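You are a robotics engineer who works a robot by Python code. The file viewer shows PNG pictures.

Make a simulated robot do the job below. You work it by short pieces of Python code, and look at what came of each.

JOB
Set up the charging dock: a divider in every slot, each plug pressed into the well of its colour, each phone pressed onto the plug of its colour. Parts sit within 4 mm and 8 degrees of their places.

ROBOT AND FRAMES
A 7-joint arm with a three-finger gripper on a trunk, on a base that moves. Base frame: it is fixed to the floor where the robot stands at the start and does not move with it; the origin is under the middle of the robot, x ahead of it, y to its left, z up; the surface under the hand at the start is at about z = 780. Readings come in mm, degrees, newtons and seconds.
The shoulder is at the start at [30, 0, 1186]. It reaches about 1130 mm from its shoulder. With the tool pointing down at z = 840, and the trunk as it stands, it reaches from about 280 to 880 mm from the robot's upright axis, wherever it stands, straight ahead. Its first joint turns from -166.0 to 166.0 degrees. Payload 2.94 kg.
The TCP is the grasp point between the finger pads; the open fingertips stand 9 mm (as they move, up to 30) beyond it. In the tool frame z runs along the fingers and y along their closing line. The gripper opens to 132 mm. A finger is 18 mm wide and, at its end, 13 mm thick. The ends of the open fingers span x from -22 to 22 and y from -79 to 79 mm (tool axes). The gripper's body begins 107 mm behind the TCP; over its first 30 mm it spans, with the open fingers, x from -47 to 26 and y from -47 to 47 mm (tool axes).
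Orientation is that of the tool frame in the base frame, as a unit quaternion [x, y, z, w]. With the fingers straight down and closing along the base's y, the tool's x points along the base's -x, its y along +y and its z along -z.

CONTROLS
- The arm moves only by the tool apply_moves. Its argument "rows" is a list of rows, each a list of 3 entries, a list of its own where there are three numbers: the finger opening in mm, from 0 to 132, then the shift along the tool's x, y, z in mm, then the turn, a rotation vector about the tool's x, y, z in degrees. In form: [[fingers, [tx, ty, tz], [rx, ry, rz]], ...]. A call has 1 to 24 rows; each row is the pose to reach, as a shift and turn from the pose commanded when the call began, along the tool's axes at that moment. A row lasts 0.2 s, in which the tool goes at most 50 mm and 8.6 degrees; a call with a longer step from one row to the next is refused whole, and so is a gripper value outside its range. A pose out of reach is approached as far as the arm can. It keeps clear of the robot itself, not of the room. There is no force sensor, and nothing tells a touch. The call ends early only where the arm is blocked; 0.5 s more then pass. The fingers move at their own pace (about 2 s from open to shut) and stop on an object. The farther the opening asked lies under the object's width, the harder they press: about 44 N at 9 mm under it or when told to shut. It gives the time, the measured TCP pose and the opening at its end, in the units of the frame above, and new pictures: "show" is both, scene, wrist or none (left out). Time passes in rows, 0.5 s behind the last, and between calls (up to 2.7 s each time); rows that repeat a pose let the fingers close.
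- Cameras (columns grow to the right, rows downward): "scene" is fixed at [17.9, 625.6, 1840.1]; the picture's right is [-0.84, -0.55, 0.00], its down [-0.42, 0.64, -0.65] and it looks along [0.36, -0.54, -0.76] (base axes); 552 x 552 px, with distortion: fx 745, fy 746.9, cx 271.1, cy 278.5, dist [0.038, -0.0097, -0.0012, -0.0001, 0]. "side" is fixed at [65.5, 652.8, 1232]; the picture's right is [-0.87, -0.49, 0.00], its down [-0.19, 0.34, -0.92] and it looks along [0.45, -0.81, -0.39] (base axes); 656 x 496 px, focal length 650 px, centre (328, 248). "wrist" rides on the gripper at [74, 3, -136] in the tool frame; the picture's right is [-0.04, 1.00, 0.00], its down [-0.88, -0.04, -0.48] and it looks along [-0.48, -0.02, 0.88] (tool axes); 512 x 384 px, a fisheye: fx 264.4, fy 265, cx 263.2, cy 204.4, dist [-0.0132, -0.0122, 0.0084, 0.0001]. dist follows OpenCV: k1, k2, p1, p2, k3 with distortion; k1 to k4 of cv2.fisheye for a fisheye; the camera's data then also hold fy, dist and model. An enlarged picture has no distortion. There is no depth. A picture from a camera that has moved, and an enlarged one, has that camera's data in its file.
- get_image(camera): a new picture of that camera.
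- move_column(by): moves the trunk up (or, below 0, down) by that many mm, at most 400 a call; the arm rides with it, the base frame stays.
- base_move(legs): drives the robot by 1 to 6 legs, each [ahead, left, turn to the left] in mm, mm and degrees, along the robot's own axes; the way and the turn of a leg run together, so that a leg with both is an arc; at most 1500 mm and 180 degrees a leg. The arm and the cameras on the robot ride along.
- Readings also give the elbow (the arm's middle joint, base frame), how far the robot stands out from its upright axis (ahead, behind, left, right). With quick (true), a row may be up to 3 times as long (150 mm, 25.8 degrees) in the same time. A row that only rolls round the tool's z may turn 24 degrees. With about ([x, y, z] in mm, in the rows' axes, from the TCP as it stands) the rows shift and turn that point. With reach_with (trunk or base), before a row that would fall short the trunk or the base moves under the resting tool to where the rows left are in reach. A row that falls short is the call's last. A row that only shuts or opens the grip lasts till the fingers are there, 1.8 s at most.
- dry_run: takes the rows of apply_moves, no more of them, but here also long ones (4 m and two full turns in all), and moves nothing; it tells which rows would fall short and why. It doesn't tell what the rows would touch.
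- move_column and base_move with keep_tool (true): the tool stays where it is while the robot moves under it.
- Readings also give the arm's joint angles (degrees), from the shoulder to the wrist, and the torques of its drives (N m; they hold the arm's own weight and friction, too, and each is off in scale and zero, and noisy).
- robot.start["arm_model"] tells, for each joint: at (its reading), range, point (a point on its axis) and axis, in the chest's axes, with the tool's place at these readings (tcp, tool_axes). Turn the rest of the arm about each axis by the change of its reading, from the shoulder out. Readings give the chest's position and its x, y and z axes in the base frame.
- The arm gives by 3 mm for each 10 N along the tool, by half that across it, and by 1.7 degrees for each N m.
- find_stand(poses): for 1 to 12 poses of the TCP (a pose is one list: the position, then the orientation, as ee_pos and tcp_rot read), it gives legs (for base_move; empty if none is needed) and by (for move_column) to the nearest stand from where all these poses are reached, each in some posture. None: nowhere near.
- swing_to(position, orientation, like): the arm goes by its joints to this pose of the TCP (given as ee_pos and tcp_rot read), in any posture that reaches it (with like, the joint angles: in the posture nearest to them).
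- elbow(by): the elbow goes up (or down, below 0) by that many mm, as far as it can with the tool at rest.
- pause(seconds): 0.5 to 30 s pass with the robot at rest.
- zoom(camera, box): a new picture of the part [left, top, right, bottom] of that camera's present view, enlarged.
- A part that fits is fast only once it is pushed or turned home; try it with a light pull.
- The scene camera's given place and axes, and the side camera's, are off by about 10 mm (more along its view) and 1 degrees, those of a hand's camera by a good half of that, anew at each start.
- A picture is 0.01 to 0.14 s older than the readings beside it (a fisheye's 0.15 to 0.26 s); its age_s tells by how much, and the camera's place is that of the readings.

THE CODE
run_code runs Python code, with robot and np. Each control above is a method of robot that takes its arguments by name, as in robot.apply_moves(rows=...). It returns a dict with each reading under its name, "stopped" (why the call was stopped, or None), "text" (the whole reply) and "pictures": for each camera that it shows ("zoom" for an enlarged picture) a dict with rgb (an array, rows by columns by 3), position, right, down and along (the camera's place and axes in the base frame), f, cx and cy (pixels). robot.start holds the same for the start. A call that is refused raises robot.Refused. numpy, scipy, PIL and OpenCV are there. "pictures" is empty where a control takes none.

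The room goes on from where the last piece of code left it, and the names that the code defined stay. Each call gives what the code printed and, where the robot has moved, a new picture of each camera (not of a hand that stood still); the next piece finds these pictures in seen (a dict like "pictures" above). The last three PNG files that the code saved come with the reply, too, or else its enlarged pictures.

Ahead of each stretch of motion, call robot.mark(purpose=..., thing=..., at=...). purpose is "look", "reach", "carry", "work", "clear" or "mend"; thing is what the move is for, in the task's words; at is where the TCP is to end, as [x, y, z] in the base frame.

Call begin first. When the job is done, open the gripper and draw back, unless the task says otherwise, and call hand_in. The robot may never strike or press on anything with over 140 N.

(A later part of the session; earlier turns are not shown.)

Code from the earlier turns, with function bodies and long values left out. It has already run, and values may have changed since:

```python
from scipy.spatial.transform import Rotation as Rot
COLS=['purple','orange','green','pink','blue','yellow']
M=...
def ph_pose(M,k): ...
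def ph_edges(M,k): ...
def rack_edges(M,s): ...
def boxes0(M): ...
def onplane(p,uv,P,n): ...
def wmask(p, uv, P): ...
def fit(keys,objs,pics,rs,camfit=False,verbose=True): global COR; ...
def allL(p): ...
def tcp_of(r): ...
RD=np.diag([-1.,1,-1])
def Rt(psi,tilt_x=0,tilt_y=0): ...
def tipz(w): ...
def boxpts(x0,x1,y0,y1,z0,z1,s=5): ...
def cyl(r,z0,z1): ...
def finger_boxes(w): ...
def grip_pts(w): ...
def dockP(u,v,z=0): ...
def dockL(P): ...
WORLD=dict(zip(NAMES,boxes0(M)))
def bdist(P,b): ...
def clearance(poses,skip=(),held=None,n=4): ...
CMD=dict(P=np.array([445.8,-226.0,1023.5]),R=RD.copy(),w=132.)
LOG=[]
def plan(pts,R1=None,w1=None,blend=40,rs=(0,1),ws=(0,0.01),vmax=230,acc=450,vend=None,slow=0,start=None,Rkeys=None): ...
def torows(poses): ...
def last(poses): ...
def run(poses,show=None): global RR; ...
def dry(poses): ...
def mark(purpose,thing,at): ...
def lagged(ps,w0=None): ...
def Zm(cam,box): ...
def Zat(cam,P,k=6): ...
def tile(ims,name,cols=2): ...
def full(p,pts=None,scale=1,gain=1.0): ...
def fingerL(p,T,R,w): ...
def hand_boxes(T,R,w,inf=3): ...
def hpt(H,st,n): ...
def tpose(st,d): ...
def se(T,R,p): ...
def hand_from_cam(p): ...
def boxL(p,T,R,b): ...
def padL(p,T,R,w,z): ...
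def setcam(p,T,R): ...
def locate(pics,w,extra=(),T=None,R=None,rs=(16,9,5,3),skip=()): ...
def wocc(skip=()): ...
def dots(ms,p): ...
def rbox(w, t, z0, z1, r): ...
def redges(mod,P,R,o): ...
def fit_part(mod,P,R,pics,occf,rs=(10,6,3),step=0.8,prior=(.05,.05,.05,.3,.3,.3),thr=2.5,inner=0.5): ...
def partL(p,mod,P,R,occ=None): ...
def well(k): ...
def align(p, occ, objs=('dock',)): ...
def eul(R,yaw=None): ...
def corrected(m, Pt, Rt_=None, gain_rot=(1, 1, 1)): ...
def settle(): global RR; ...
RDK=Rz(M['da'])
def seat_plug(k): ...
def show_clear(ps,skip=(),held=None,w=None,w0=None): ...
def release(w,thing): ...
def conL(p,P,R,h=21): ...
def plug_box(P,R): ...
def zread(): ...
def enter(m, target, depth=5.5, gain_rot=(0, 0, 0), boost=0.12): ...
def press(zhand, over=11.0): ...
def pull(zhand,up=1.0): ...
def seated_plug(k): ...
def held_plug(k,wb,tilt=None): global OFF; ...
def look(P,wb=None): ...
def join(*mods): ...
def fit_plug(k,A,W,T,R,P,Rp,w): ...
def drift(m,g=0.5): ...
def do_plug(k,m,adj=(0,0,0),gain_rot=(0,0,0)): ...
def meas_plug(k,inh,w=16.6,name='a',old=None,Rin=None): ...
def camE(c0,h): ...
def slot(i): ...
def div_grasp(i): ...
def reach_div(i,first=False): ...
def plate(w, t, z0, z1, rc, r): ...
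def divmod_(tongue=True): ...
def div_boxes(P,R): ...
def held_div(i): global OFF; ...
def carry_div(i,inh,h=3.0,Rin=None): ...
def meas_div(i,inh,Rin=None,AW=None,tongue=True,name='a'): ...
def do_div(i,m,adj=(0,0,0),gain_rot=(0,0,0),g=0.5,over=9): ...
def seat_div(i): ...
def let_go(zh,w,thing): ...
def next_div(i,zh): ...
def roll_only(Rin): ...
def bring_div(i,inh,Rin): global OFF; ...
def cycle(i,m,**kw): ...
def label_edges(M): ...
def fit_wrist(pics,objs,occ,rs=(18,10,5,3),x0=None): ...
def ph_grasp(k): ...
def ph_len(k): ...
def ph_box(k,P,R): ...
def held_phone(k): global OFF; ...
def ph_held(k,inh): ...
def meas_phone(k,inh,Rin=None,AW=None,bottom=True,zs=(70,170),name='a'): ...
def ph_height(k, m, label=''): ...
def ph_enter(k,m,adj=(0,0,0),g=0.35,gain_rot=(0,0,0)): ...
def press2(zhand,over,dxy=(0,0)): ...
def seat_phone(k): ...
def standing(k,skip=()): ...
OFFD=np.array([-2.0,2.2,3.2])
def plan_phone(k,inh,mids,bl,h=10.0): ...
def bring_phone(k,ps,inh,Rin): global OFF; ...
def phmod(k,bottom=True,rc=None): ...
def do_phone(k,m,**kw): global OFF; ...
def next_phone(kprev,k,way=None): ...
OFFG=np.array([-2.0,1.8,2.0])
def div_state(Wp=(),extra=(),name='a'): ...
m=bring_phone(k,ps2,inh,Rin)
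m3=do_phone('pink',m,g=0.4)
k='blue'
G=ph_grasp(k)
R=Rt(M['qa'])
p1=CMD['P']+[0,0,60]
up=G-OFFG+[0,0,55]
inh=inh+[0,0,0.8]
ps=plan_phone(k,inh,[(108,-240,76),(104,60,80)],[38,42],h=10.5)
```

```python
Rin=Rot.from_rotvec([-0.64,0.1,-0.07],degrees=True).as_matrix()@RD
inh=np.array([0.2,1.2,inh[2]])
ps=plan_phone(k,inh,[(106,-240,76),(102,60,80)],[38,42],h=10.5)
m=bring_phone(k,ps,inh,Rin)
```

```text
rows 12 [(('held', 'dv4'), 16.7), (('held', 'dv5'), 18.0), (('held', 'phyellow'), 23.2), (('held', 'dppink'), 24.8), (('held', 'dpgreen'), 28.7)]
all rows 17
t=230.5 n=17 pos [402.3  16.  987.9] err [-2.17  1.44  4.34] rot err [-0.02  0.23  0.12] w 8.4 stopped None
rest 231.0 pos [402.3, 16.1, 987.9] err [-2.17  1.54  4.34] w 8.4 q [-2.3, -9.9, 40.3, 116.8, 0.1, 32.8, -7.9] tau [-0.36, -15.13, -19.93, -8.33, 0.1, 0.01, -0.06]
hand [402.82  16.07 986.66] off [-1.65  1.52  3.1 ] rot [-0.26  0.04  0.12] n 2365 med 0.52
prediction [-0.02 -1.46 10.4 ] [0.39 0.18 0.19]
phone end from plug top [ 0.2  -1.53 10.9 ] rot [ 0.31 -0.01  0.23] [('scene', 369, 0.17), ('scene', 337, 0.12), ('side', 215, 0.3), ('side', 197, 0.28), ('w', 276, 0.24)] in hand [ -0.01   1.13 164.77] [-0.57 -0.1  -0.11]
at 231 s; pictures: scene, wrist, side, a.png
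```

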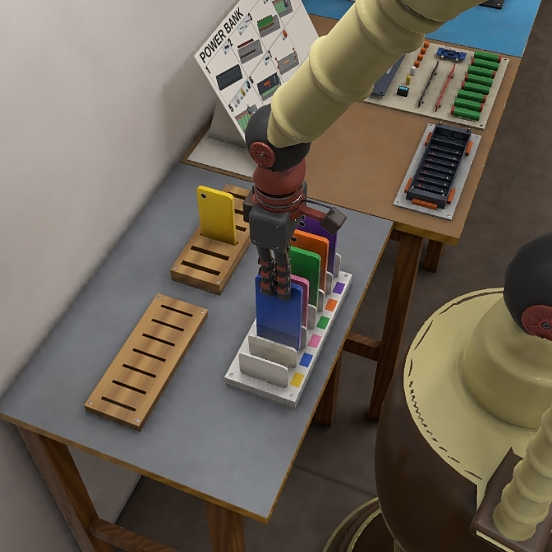

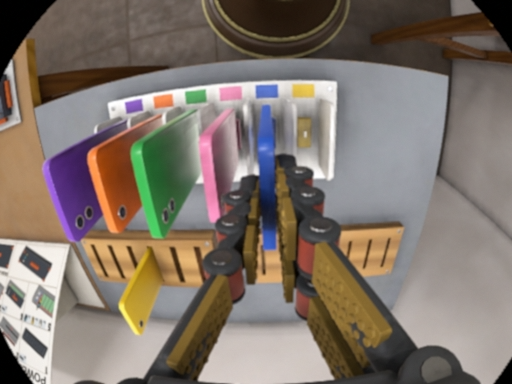

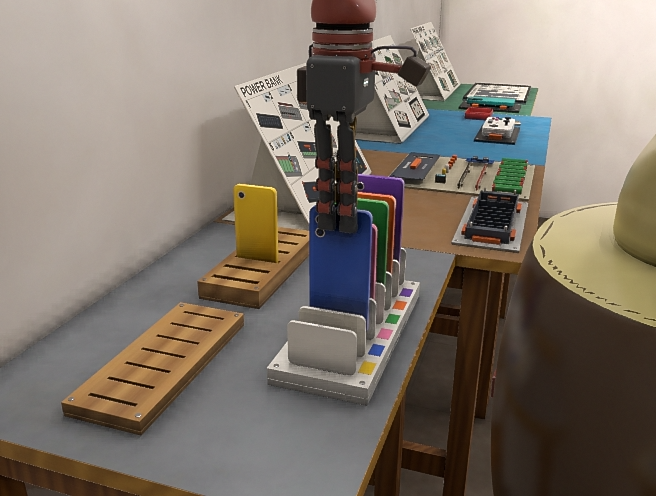

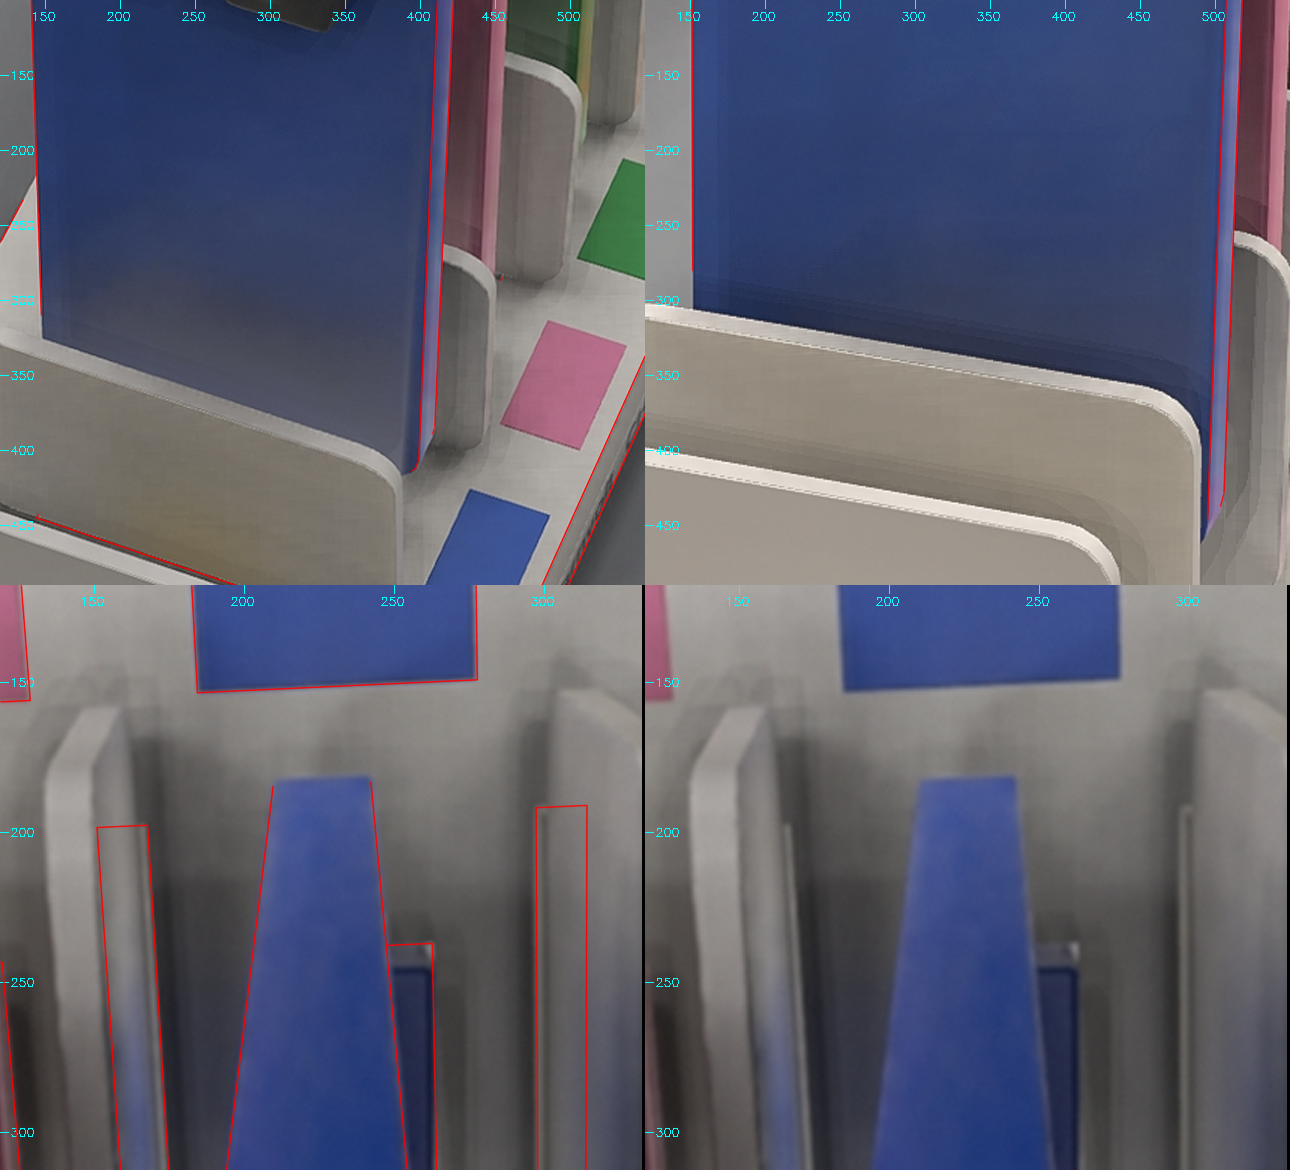

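```python
m3=do_phone('blue',m,g=0.4)
print(None if m3 is None else dockL(m3['P']))
```

```text
t=232.2 n=5 pos [402.2  17.7 976.8] err [-2.07  1.98  2.74] rot err [-0.02  0.23  0.12] w 8.4 stopped None
entered by about 6.6 of 5.0
left to go by reading -0.2000465022467779
t=233.4 n=4 pos [403.8  17.4 976.4] err [-0.47  1.68 13.64] rot err [-0.07  0.8   0.12] w 8.4 stopped None
pressed: tau [0.14, -8.61, -11.65, -4.76, 0.21, -1.74, -0.02]
pressed reading 976.4 expected 977.0000465022467
t=234.4 n=4 pos [402.3  16.7 976. ] err [-1.97  0.98  2.14] rot err [-0.14  0.33  0.12] w 8.4 stopped None
pull: rose -0.4 tau [0.26, -17.19, -20.71, -9.14, 0.1, -0.37, -0.04]
rest 234.9 pos [402.2, 16.6, 976.0] err [-2.07  0.88  2.14] w 8.4 q [-2.5, -8.9, 41.1, 116.5, 0.1, 31.4, -7.8] tau [-0.25, -17.14, -21.79, -8.89, 0.12, -0.27, -0.13]
rose in all -0.39999999999997726
hand [402.72  17.37 975.95] off [-1.55  1.65  2.09] rot [-0.23  0.16  0.12] n 2205 med 0.55
prediction [ 0.01 -0.07  0.19] [0.37 0.1  0.23]
phone end from plug top [ 0.02 -0.1   0.08] rot [0.36 0.13 0.24] [('scene', 364, 0.14), ('scene', 324, 0.14), ('side', 194, 0.26), ('side', 195, 0.21), ('w', 274, 0.27)] in hand [ -0.03   1.11 164.88] [-0.56 -0.07 -0.12]
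[ 0.02 62.9   8.08]
at 235 s; pictures: scene, wrist, side, a.png
```

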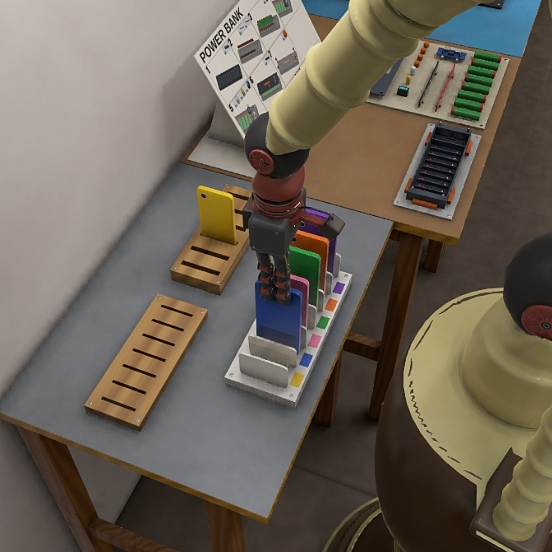

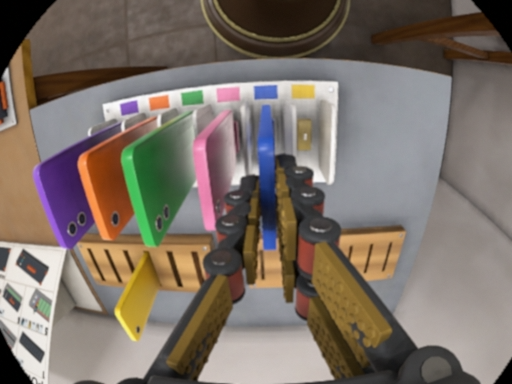

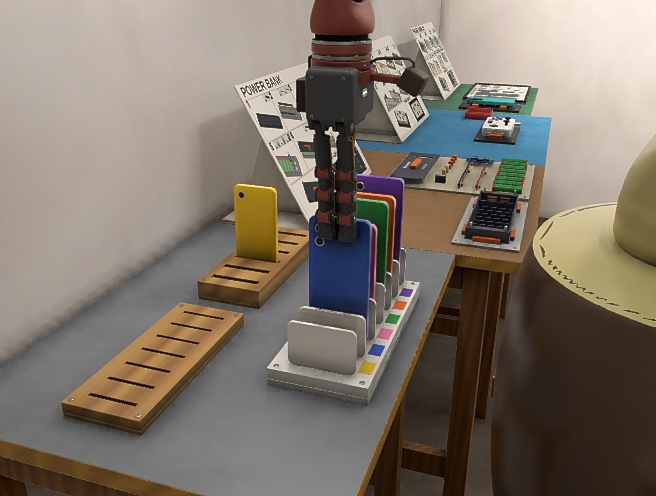

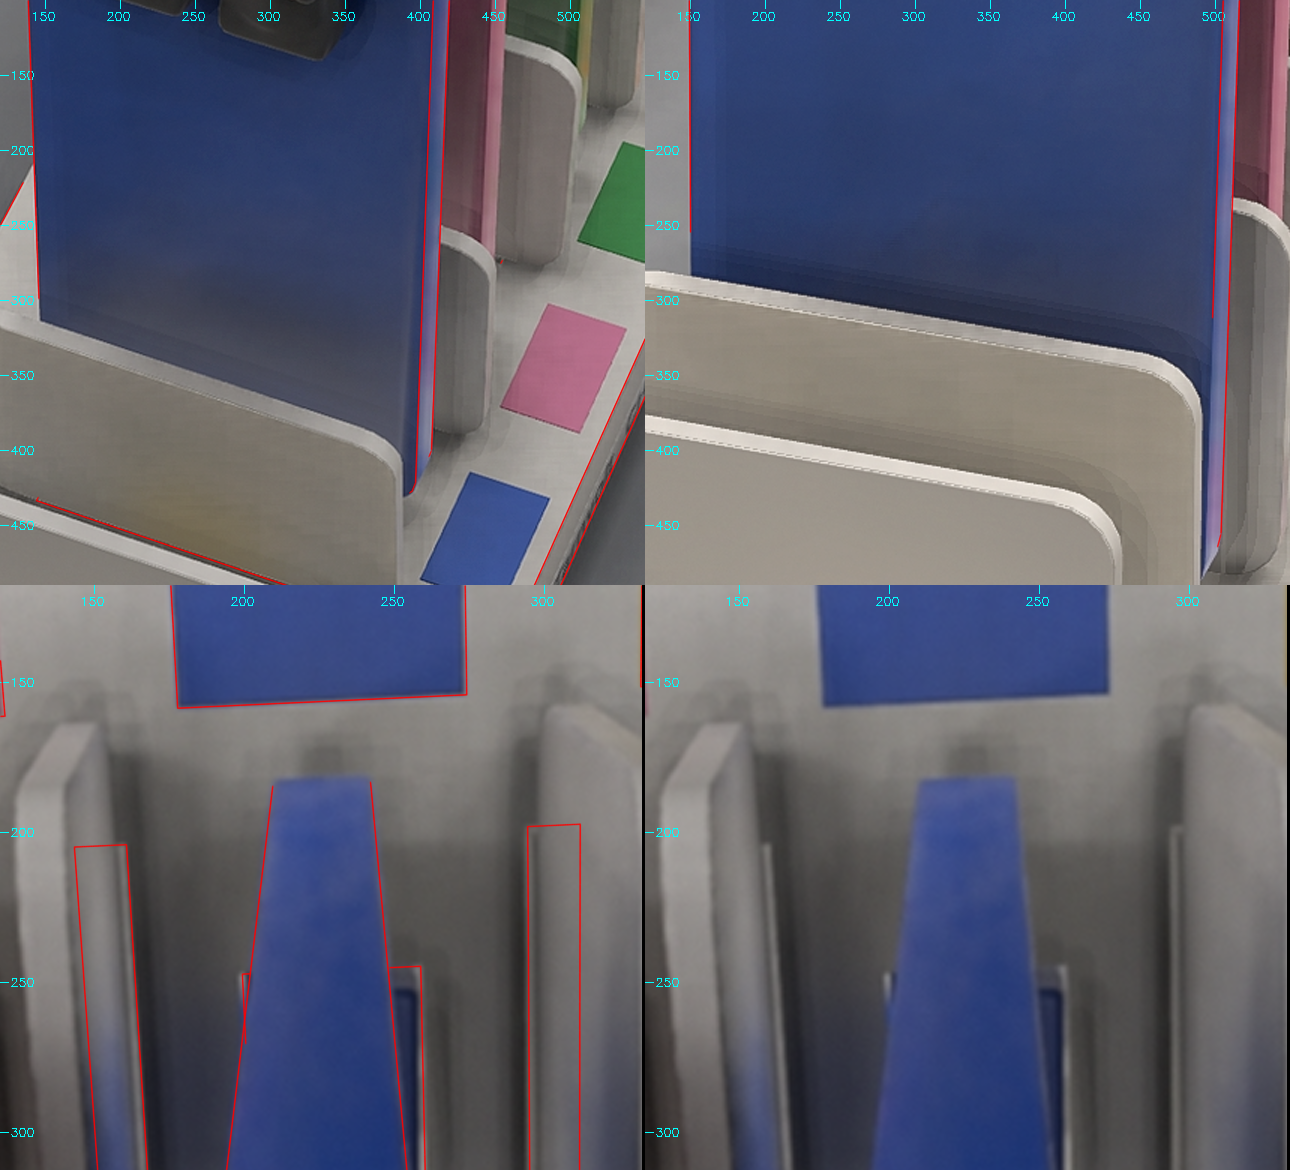

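```python
k='yellow'
seat_phone('blue')
G=ph_grasp(k); R=Rt(M['qa']); p1=CMD['P']+[0,0,60]; up=G-OFFG+[0,0,55]; up[2]=max(up[2],995)
ps=plan([p1,up,G-OFFG],R,20,blend=[26,30],ws=(0.3,0.5),vend=45,slow=14)
c_=clearance([(P+OFFG,R_,w_) for P,R_,w_ in lagged(ps,18)],skip=('table',),n=6); print(c_)
assert all(d>12 for (a,b),d in c_ if b not in ('dpblue','phyellow'))
inh,Rin=next_phone('blue',k)
inh=inh+[0,0,0.8]
_=standing('blue')
ps=plan_phone(k,inh,[(115,102,80)],[45],h=10.5)
for P,R_,w in ps: print(np.round(dockL(P+OFFD+R_@inh),1))
```

```text
[(('fingers', 'dpblue'), 4.3), (('fingers', 'phyellow'), 5.6), (('fingers', 'dppink'), 17.1), (('fingers', 'dpgreen'), 34.9), (('fingers', 'dporange'), 56.6), (('fingers', 'dppurple'), 78.5)]
t=236.6 n=1 pos [401.7  18.1 977.6] err [-2.57  2.38  3.74] rot err [ 0.12 -0.1   0.  ] w 18.1 stopped None
rows 12 [(('fingers', 'dpblue'), 4.7), (('fingers', 'phyellow'), 5.6), (('fingers', 'dppink'), 26.9), (('fingers', 'dpgreen'), 30.8), (('fingers', 'dporange'), 51.3)]
t=240.0 n=12 pos [ 632.6 -136.7  936.6] err [-2.19  2.24  3.46] rot err [ 0.1   0.12 -0.01] w 20.0 stopped None
t=241.4 n=1 pos [ 632.1 -136.4  936.1] err [-2.69  2.54  2.96] rot err [ 0.1   0.12 -0.01] w 8.5 stopped None
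hand [ 630.54 -136.25  936.41] off [-4.25  2.69  3.27] rot [-0.04 -0.6   0.02] n 2402 med 0.40
phone [ -0.28   0.8  -23.21] rot [-0.06 -0.03  0.08] rot in hand [-0.08  0.56 -0.05] [('scene', 226, 0.12), ('scene', 215, 0.08), ('side', 196, 0.12), ('side', 147, 0.13), ('w', 182, 0.82)] in hand [ -0.25  -0.11 150.66]
blue standing: end from plug top [ 0.29 -0.99 -0.03] top [ 0.23 -1.69 -0.03] rot [ 0.25 -0.02  0.37] [('scene', 489, 0.16), ('scene', 493, 0.16), ('side', 233, 0.19), ('side', 335, 0.16)]
rows 9 [(('held', 'dv5'), 16.5), (('held', 'dv6'), 17.7), (('held', 'dpblue'), 29.9), (('fingers', 'dpblue'), 30.5), (('held', 'prack'), 41.3)]
all rows 14
[ 200.3 -129.8   -5.9]
[ 199.9 -128.7   24.4]
[ 189.9 -101.6   46.5]
[176.6 -65.4  52.5]
[163.2 -29.1  58.4]
[149.9   7.1  64.4]
[136.6  43.3  70.4]
[120.9  78.5  75.9]
[ 89.6 100.4  77.8]
[ 50.9 103.7  75.5]
[ 12.7 104.7  69.2]
[  0.  105.   40.4]
[  0.  105.   24.2]
[ -0.  105.   18.5]
at 241 s; pictures: scene, wrist, side, a.png
```

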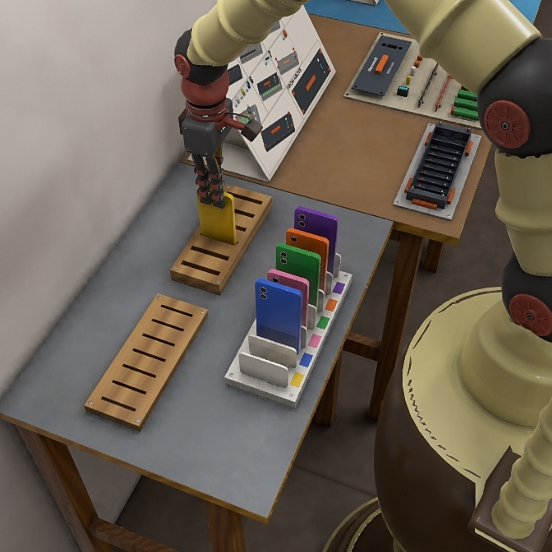

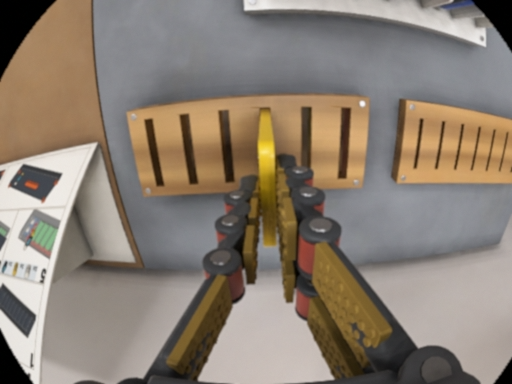

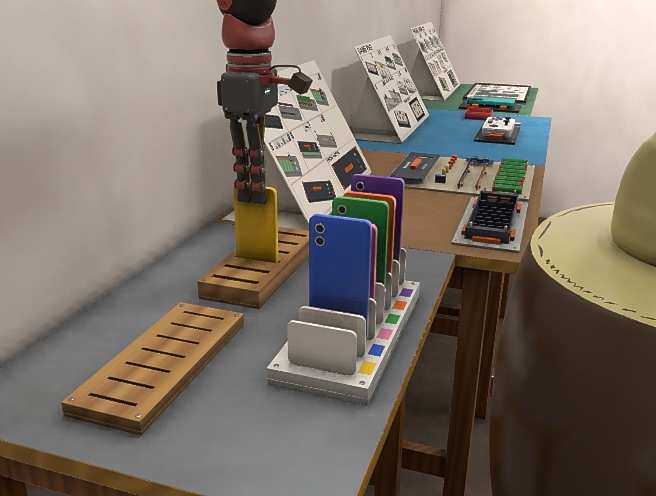

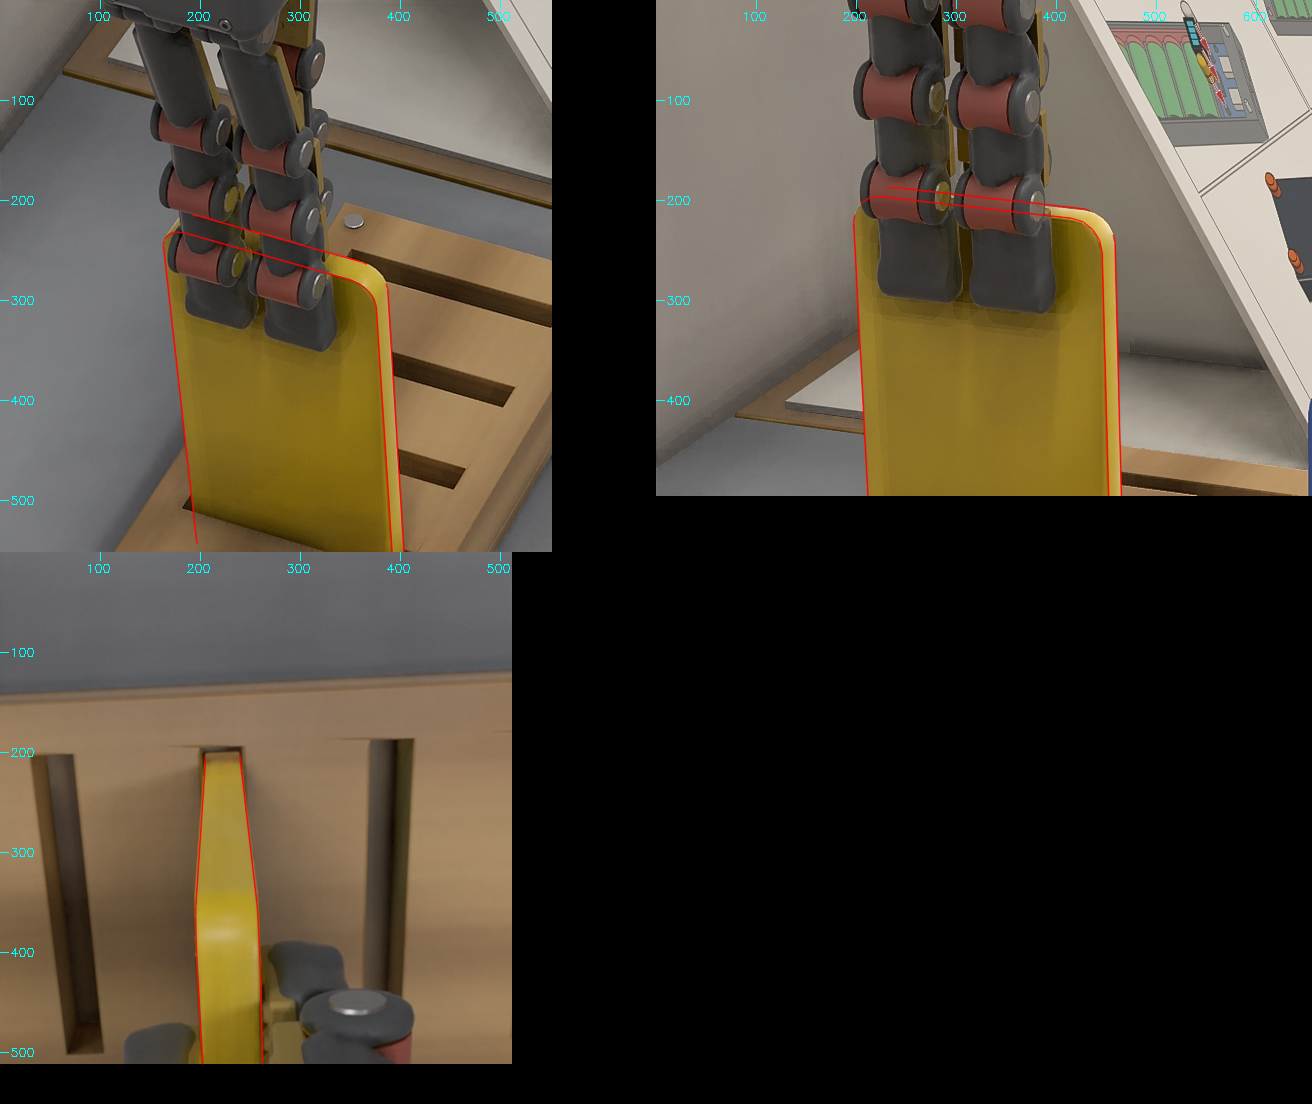

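```python
Rin=Rot.from_rotvec([-0.08,0.0,-0.05],degrees=True).as_matrix()@RD
inh=np.array([0.1,-0.11,inh[2]])
ps=plan_phone(k,inh,[(115,102,80)],[45],h=10.5)
m=bring_phone(k,ps,inh,Rin)
```

```text
rows 9 [(('held', 'dv5'), 16.5), (('held', 'dv6'), 17.7), (('held', 'dpblue'), 29.9), (('fingers', 'dpblue'), 30.4), (('held', 'prack'), 41.3)]
all rows 14
t=245.2 n=14 pos [394.2  57.2 973.7] err [-2.58  0.02  3.94] rot err [ 0.09  0.24 -0.11] w 8.5 stopped None
rest 245.7 pos [394.3, 57.6, 973.7] err [-2.48  0.42  3.94] w 8.5 q [-9.0, -9.0, 41.3, 116.8, 0.2, 31.0, -1.4] tau [0.1, -15.31, -20.2, -8.03, 0.16, -0.03, 0.01]
hand [396.03  59.64 973.47] off [-0.76  2.47  3.71] rot [-0.24  0.16  0.11] n 1908 med 0.56
prediction [ 0.74 -0.51 11.01] [-0.13  0.2   0.16]
phone end from plug top [ 0.93 -0.52 11.68] rot [-0.14 -0.01  0.18] [('scene', 307, 0.15), ('scene', 272, 0.15), ('side', 181, 0.16), ('side', 152, 0.17), ('w', 247, 0.31)] in hand [ -0.09  -0.12 150.79] [-0.07 -0.21 -0.07]
at 246 s; pictures: scene, wrist, side, a.png
```

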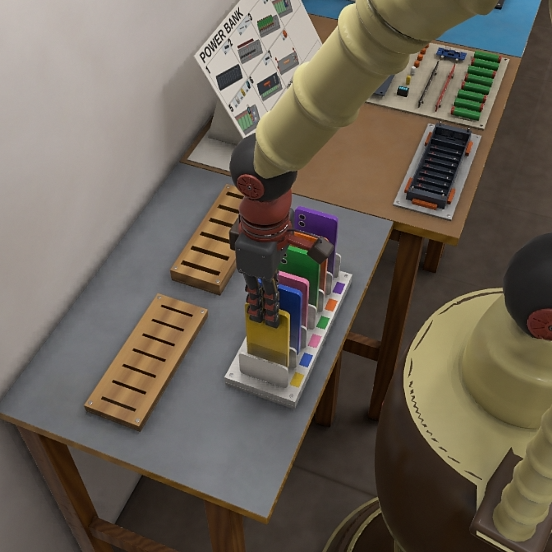

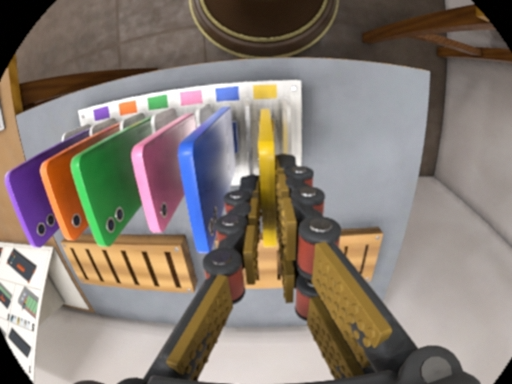

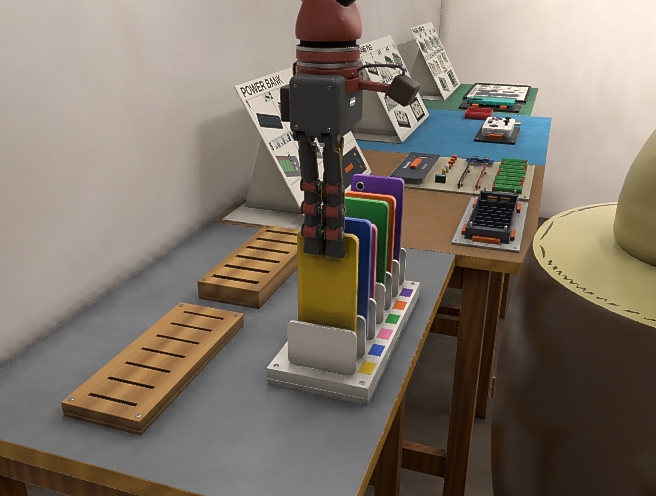

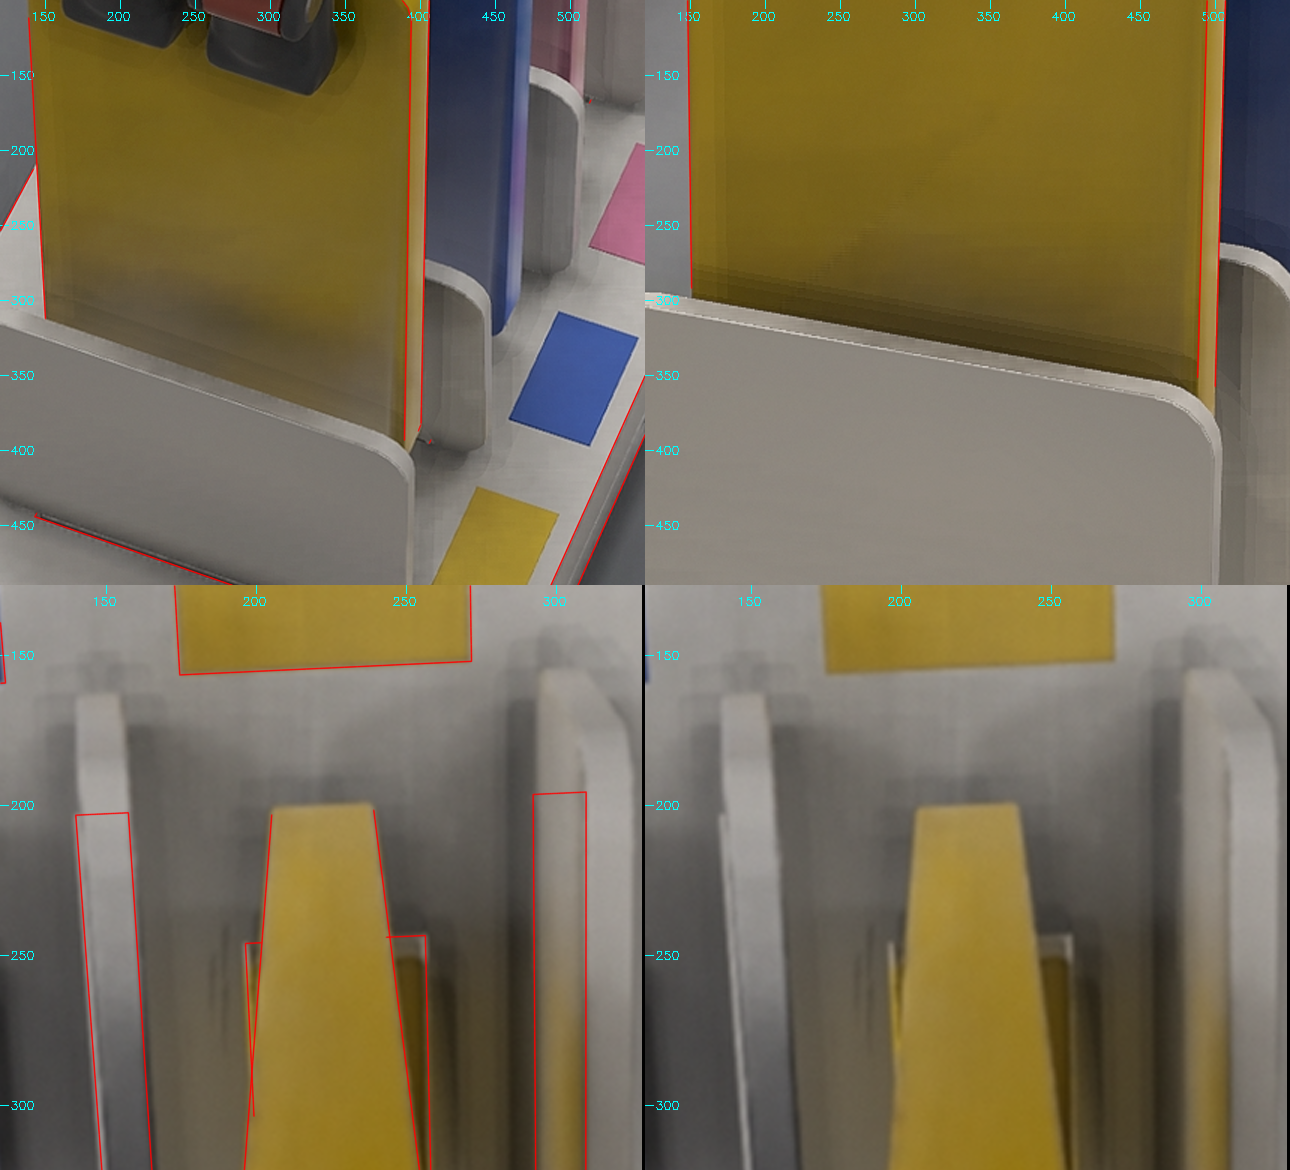

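```python
m3=do_phone('yellow',m,g=0.4)
print(None if m3 is None else dockL(m3['P']))
```

```text
t=246.8 n=5 pos [395.5  60.3 968.3] err [-0.89  2.7   8.83] rot err [0.1  0.12 0.  ] w 8.5 stopped None
entered by about 0.1 of 5.0
left to go by reading 6.282770338380033
None
at 247 s; pictures: scene, wrist, side
```

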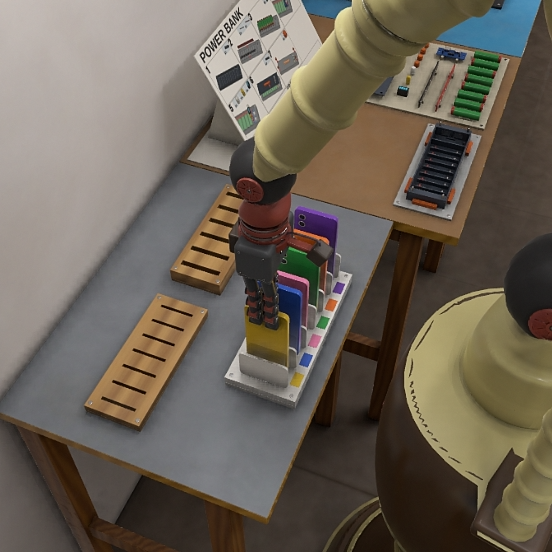

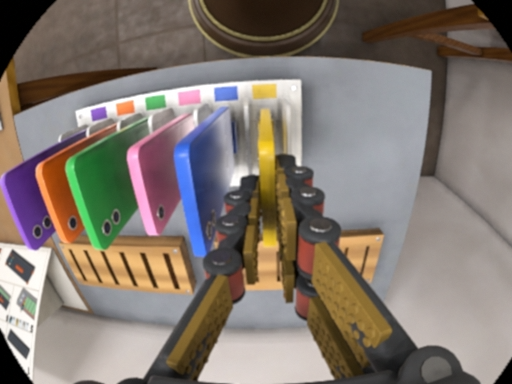

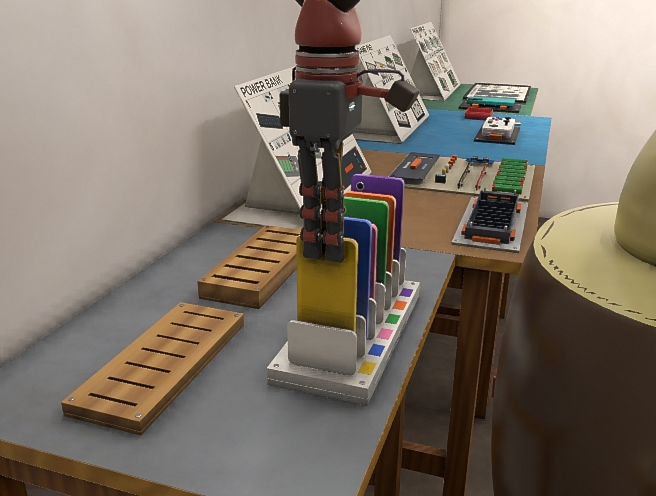

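```python
OFF=np.array([-1.0,2.7,8.8])
mm_=meas_phone('yellow',m['inh'],m['Rin'],zs=(60,140))
```

```text
hand [396.41  60.36 968.53] off [0.02 2.77 9.06] rot [-0.21  0.06  0.1 ] n 1877 med 0.58
prediction [1.71 0.16 6.75] [-0.12 -0.11  0.16]
phone end from plug top [1.61 0.14 6.68] rot [-0.12 -0.03  0.13] [('scene', 296, 0.18), ('scene', 277, 0.16), ('side', 166, 0.17), ('side', 165, 0.17), ('w', 247, 0.34)] in hand [  0.02  -0.15 150.87] [-0.07 -0.13 -0.03]
at 247 s; pictures: a.png
```

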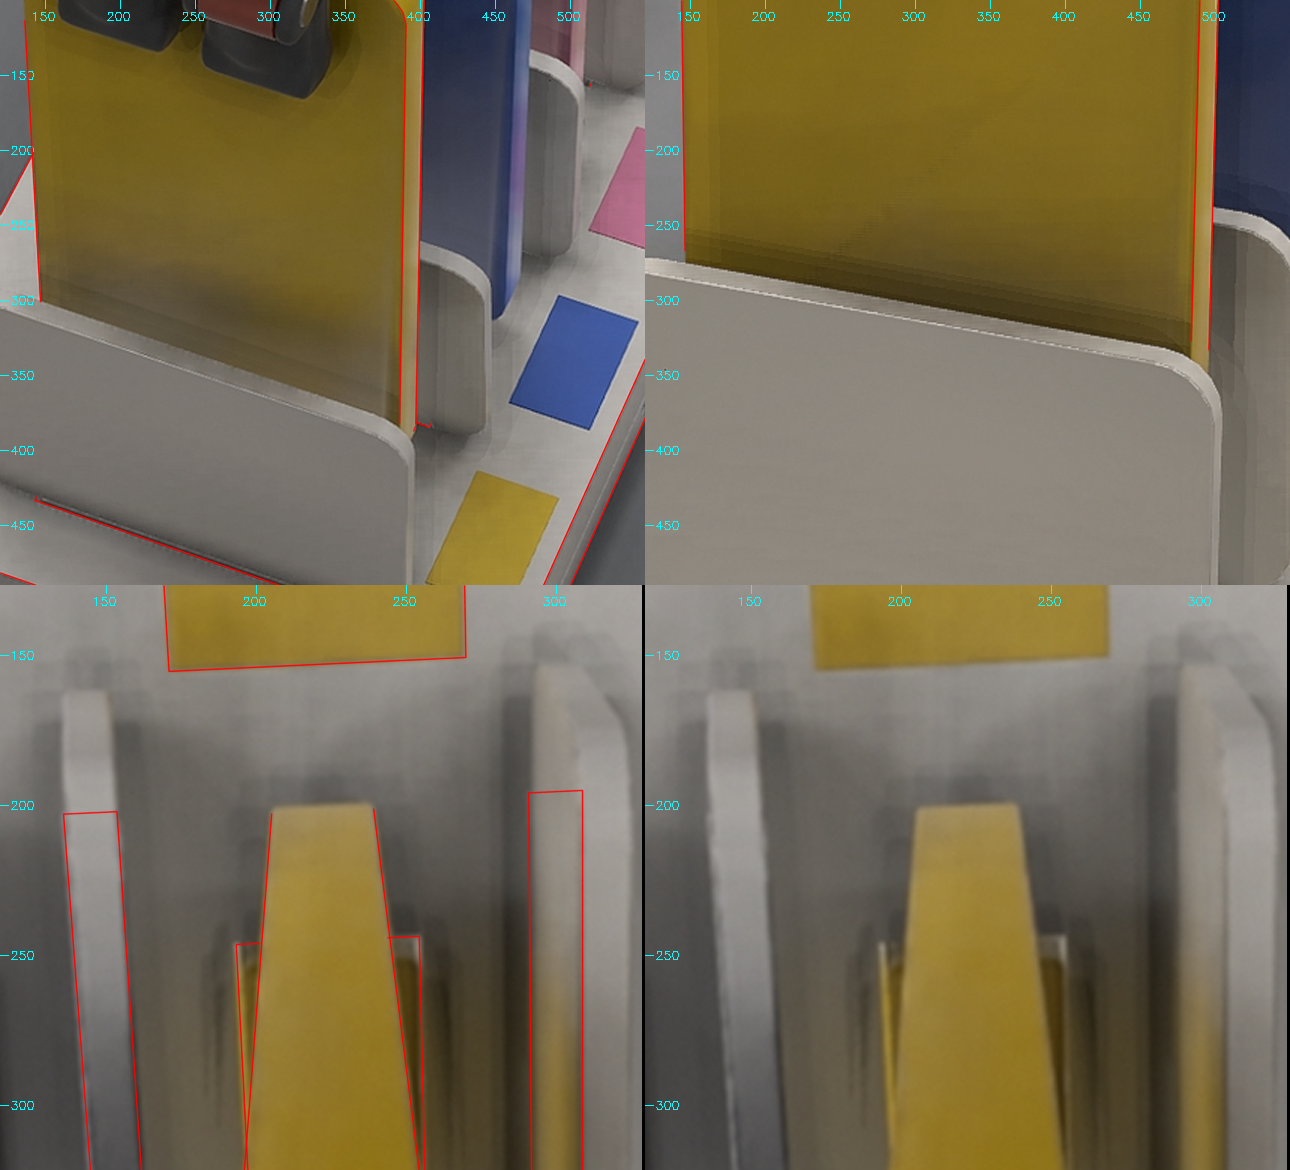

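```python
P0=CMD['P'].copy(); du=RDK@np.array([-1.3,-0.1,0])
mark('mend','yellow phone',mm_['T']+RDK@np.array([-1.6,-0.1,1.3]))
ps=[(np.r_[(P0+du*0.3)[:2],966.0],CMD['R'],0),(np.r_[(P0+du)[:2],969.5],CMD['R'],0),(np.r_[(P0+du)[:2],968.0],CMD['R'],0),(np.r_[(P0+du)[:2],966.3],CMD['R'],0)]
run(ps); settle(); OFF=np.array([-1.2,2.5,3.5])
m=meas_phone('yellow',mm_['inh'],mm_['Rin'],zs=(60,140))
```

```text
t=248.1 n=4 pos [393.   59.6 968.7] err [-2.13  2.33  2.4 ] rot err [0.09 0.24 0.  ] w 8.5 stopped None
rest 248.6 pos [393.0, 59.6, 968.7] err [-2.13  2.33  2.4 ] w 8.5 q [-9.2, -8.9, 41.7, 117.0, 0.3, 30.3, -1.2] tau [-0.24, -16.09, -19.88, -8.26, 0.03, -0.05, 0.08]
hand [393.77  60.26 969.45] off [-1.35  2.99  3.15] rot [-0.21  0.13  0.11] n 1786 med 0.56
prediction [-1.2   0.52  7.6 ] [-0.11  0.04  0.14]
phone end from plug top [-1.02  0.54  7.58] rot [-0.11 -0.02  0.17] [('scene', 297, 0.18), ('scene', 276, 0.16), ('side', 187, 0.19), ('side', 165, 0.18), ('w', 245, 0.37)] in hand [ -0.17  -0.13 150.88] [-0.07 -0.19 -0.07]
at 249 s; pictures: scene, wrist, side, a.png
```

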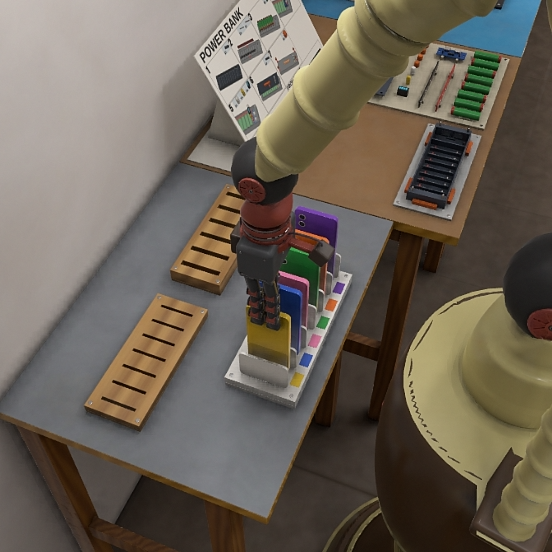

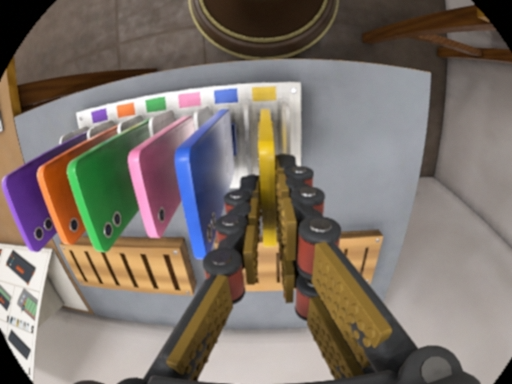

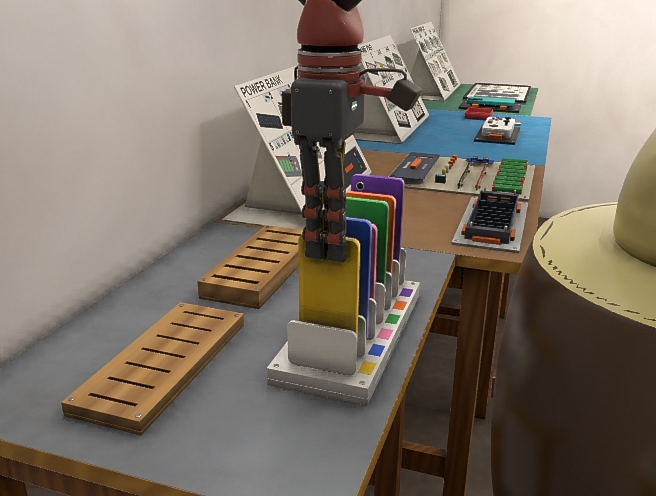

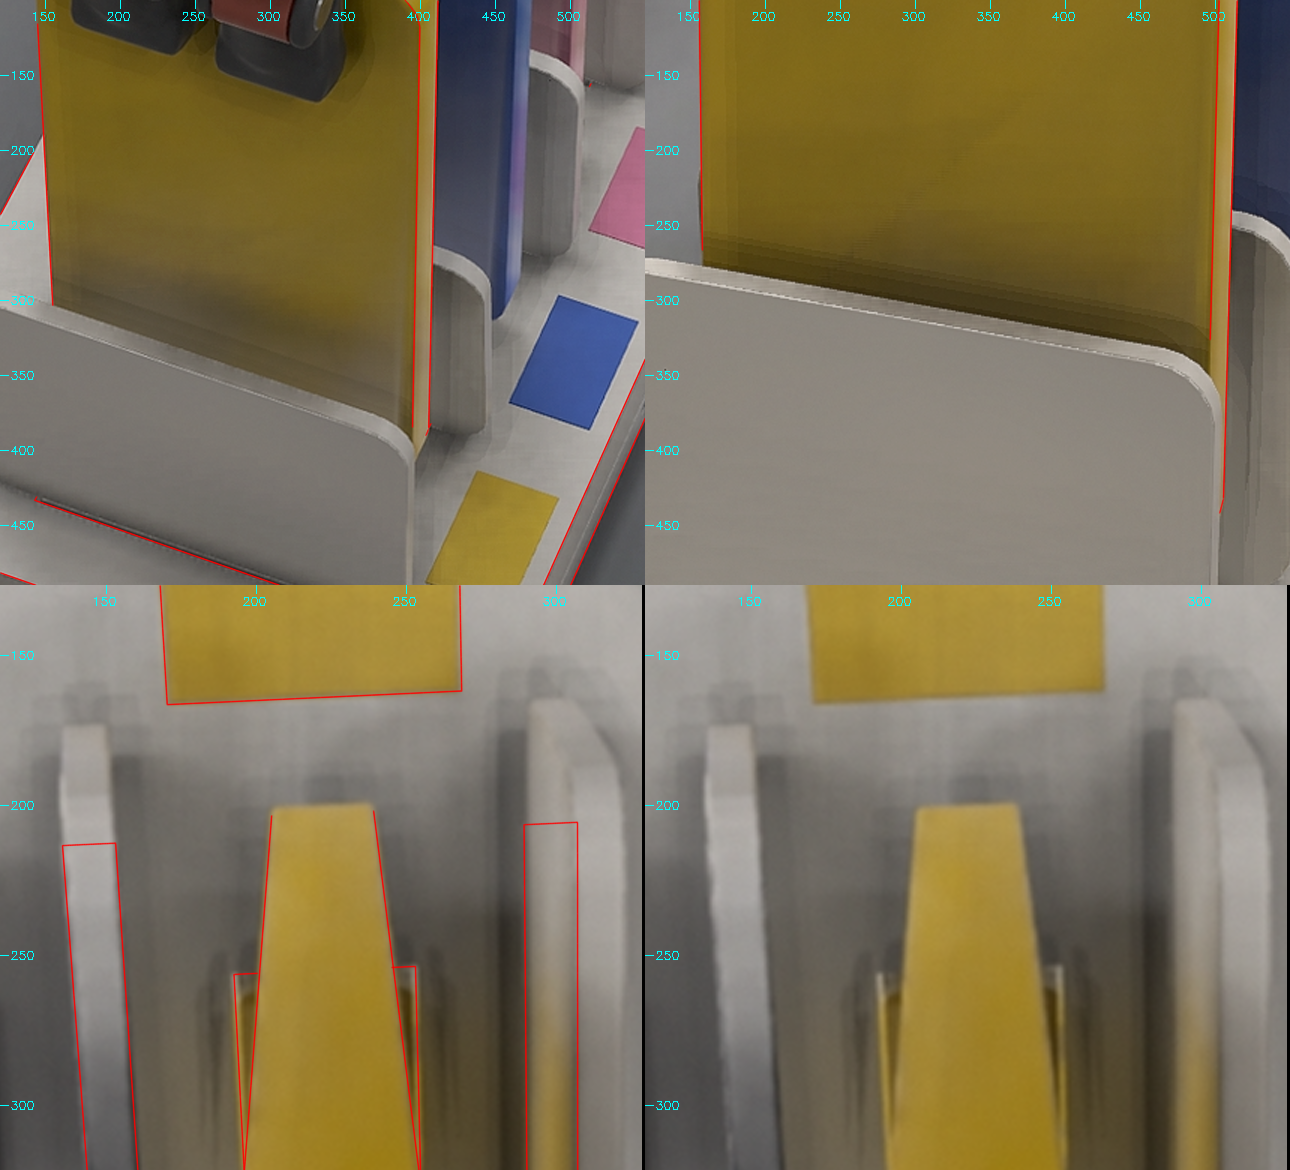

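```python
m3=do_phone('yellow',m,g=0.0,adj=(0.25,-0.05,0))
print(None if m3 is None else dockL(m3['P']))
```

```text
t=249.9 n=5 pos [394.4  58.  968.1] err [-1.57  1.08  7.98] rot err [-0.16  0.56  0.12] w 8.5 stopped None
entered by about -0.6 of 5.0
left to go by reading 6.980557378371941
None
at 250 s; pictures: scene, wrist, side
```

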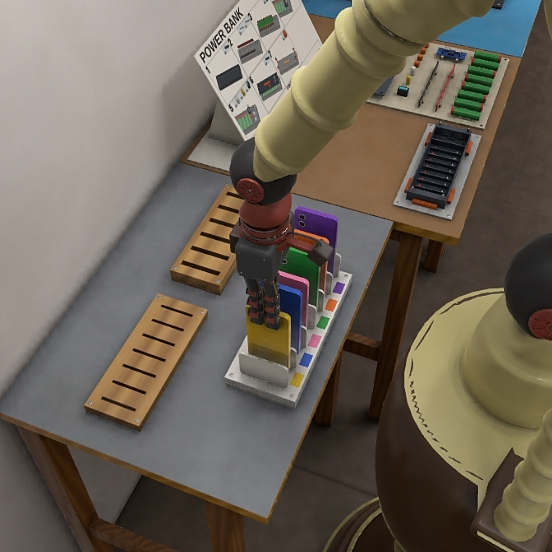

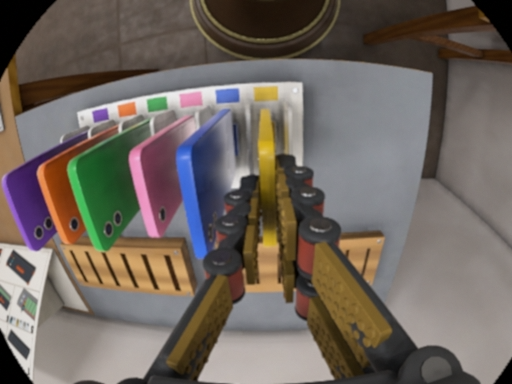

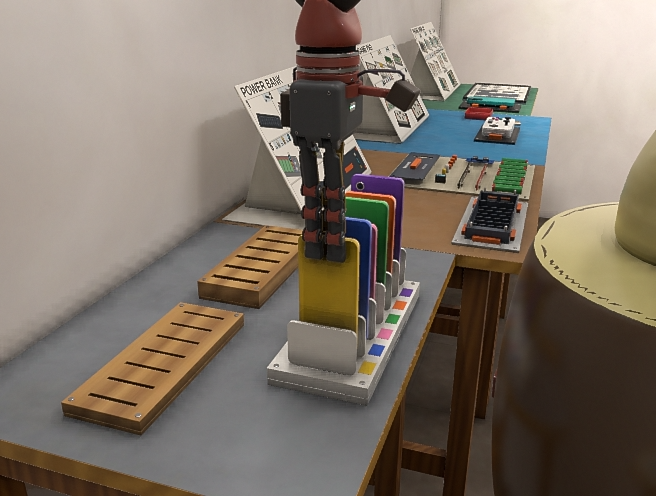

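```python
OFF=np.array([-0.8,1.8,8.6])
mm_=meas_phone('yellow',m['inh'],m['Rin'],zs=(60,140))
print(CMD)
for c_,r_ in LOG[-6:]: print(np.round(c_['P'],2),r_.get('ee_pos'),r_.get('joint angles'),r_.get('joint torques'))
```

```text
hand [395.15  59.32 968.33] off [-0.82  2.4   8.21] rot [-0.52  0.46  0.16] n 1801 med 0.59
prediction [-0.81 -1.29  6.47] [-0.36  0.36  0.23]
phone end from plug top [-0.76 -1.38  6.51] rot [-0.41  0.25  0.22] [('scene', 308, 0.28), ('scene', 282, 0.15), ('side', 186, 0.25), ('side', 165, 0.19), ('w', 250, 0.32)] in hand [ -0.22  -0.22 150.84] [-0.02 -0.29 -0.06]
{'P': array([395.97,  56.92, 960.12]), 'R': array([[-0.98, -0.18,  0.  ],
       [-0.18,  0.98,  0.  ],
       [ 0.  , -0.  , -1.  ]]), 'w': 0}
[396.78  57.18 969.76] [394.2, 57.2, 973.7] [-9.0, -9.0, 41.3, 116.8, 0.3, 31.0, -1.5] [-1.01, -16.09, -20.37, -8.27, 0.05, -0.09, -0.04]
[396.78  57.18 969.76] [394.3, 57.6, 973.7] [-9.0, -9.0, 41.3, 116.8, 0.2, 31.0, -1.4] [0.1, -15.31, -20.2, -8.03, 0.16, -0.03, 0.01]
[396.39  57.6  959.47] [395.5, 60.3, 968.3] [-9.1, -8.3, 41.7, 116.4, 0.3, 30.3, -1.3] [-0.31, -11.23, -14.56, -4.22, 0.09, -0.43, -0.07]
[395.13  57.27 966.3 ] [393.0, 59.6, 968.7] [-9.2, -8.9, 41.7, 117.0, 0.2, 30.3, -1.2] [0.2, -15.77, -19.86, -7.71, 0.14, -0.04, -0.08]
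[395.13  57.27 966.3 ] [393.0, 59.6, 968.7] [-9.2, -8.9, 41.7, 117.0, 0.3, 30.3, -1.2] [-0.24, -16.09, -19.88, -8.26, 0.03, -0.05, 0.08]
[395.97  56.92 960.12] [394.4, 58.0, 968.1] [-9.2, -8.2, 41.7, 116.4, -0.1, 30.6, -0.9] [-1.5, -10.64, -15.43, -5.79, 0.23, -0.75, 0.1]
at 250 s; pictures: a.png
```

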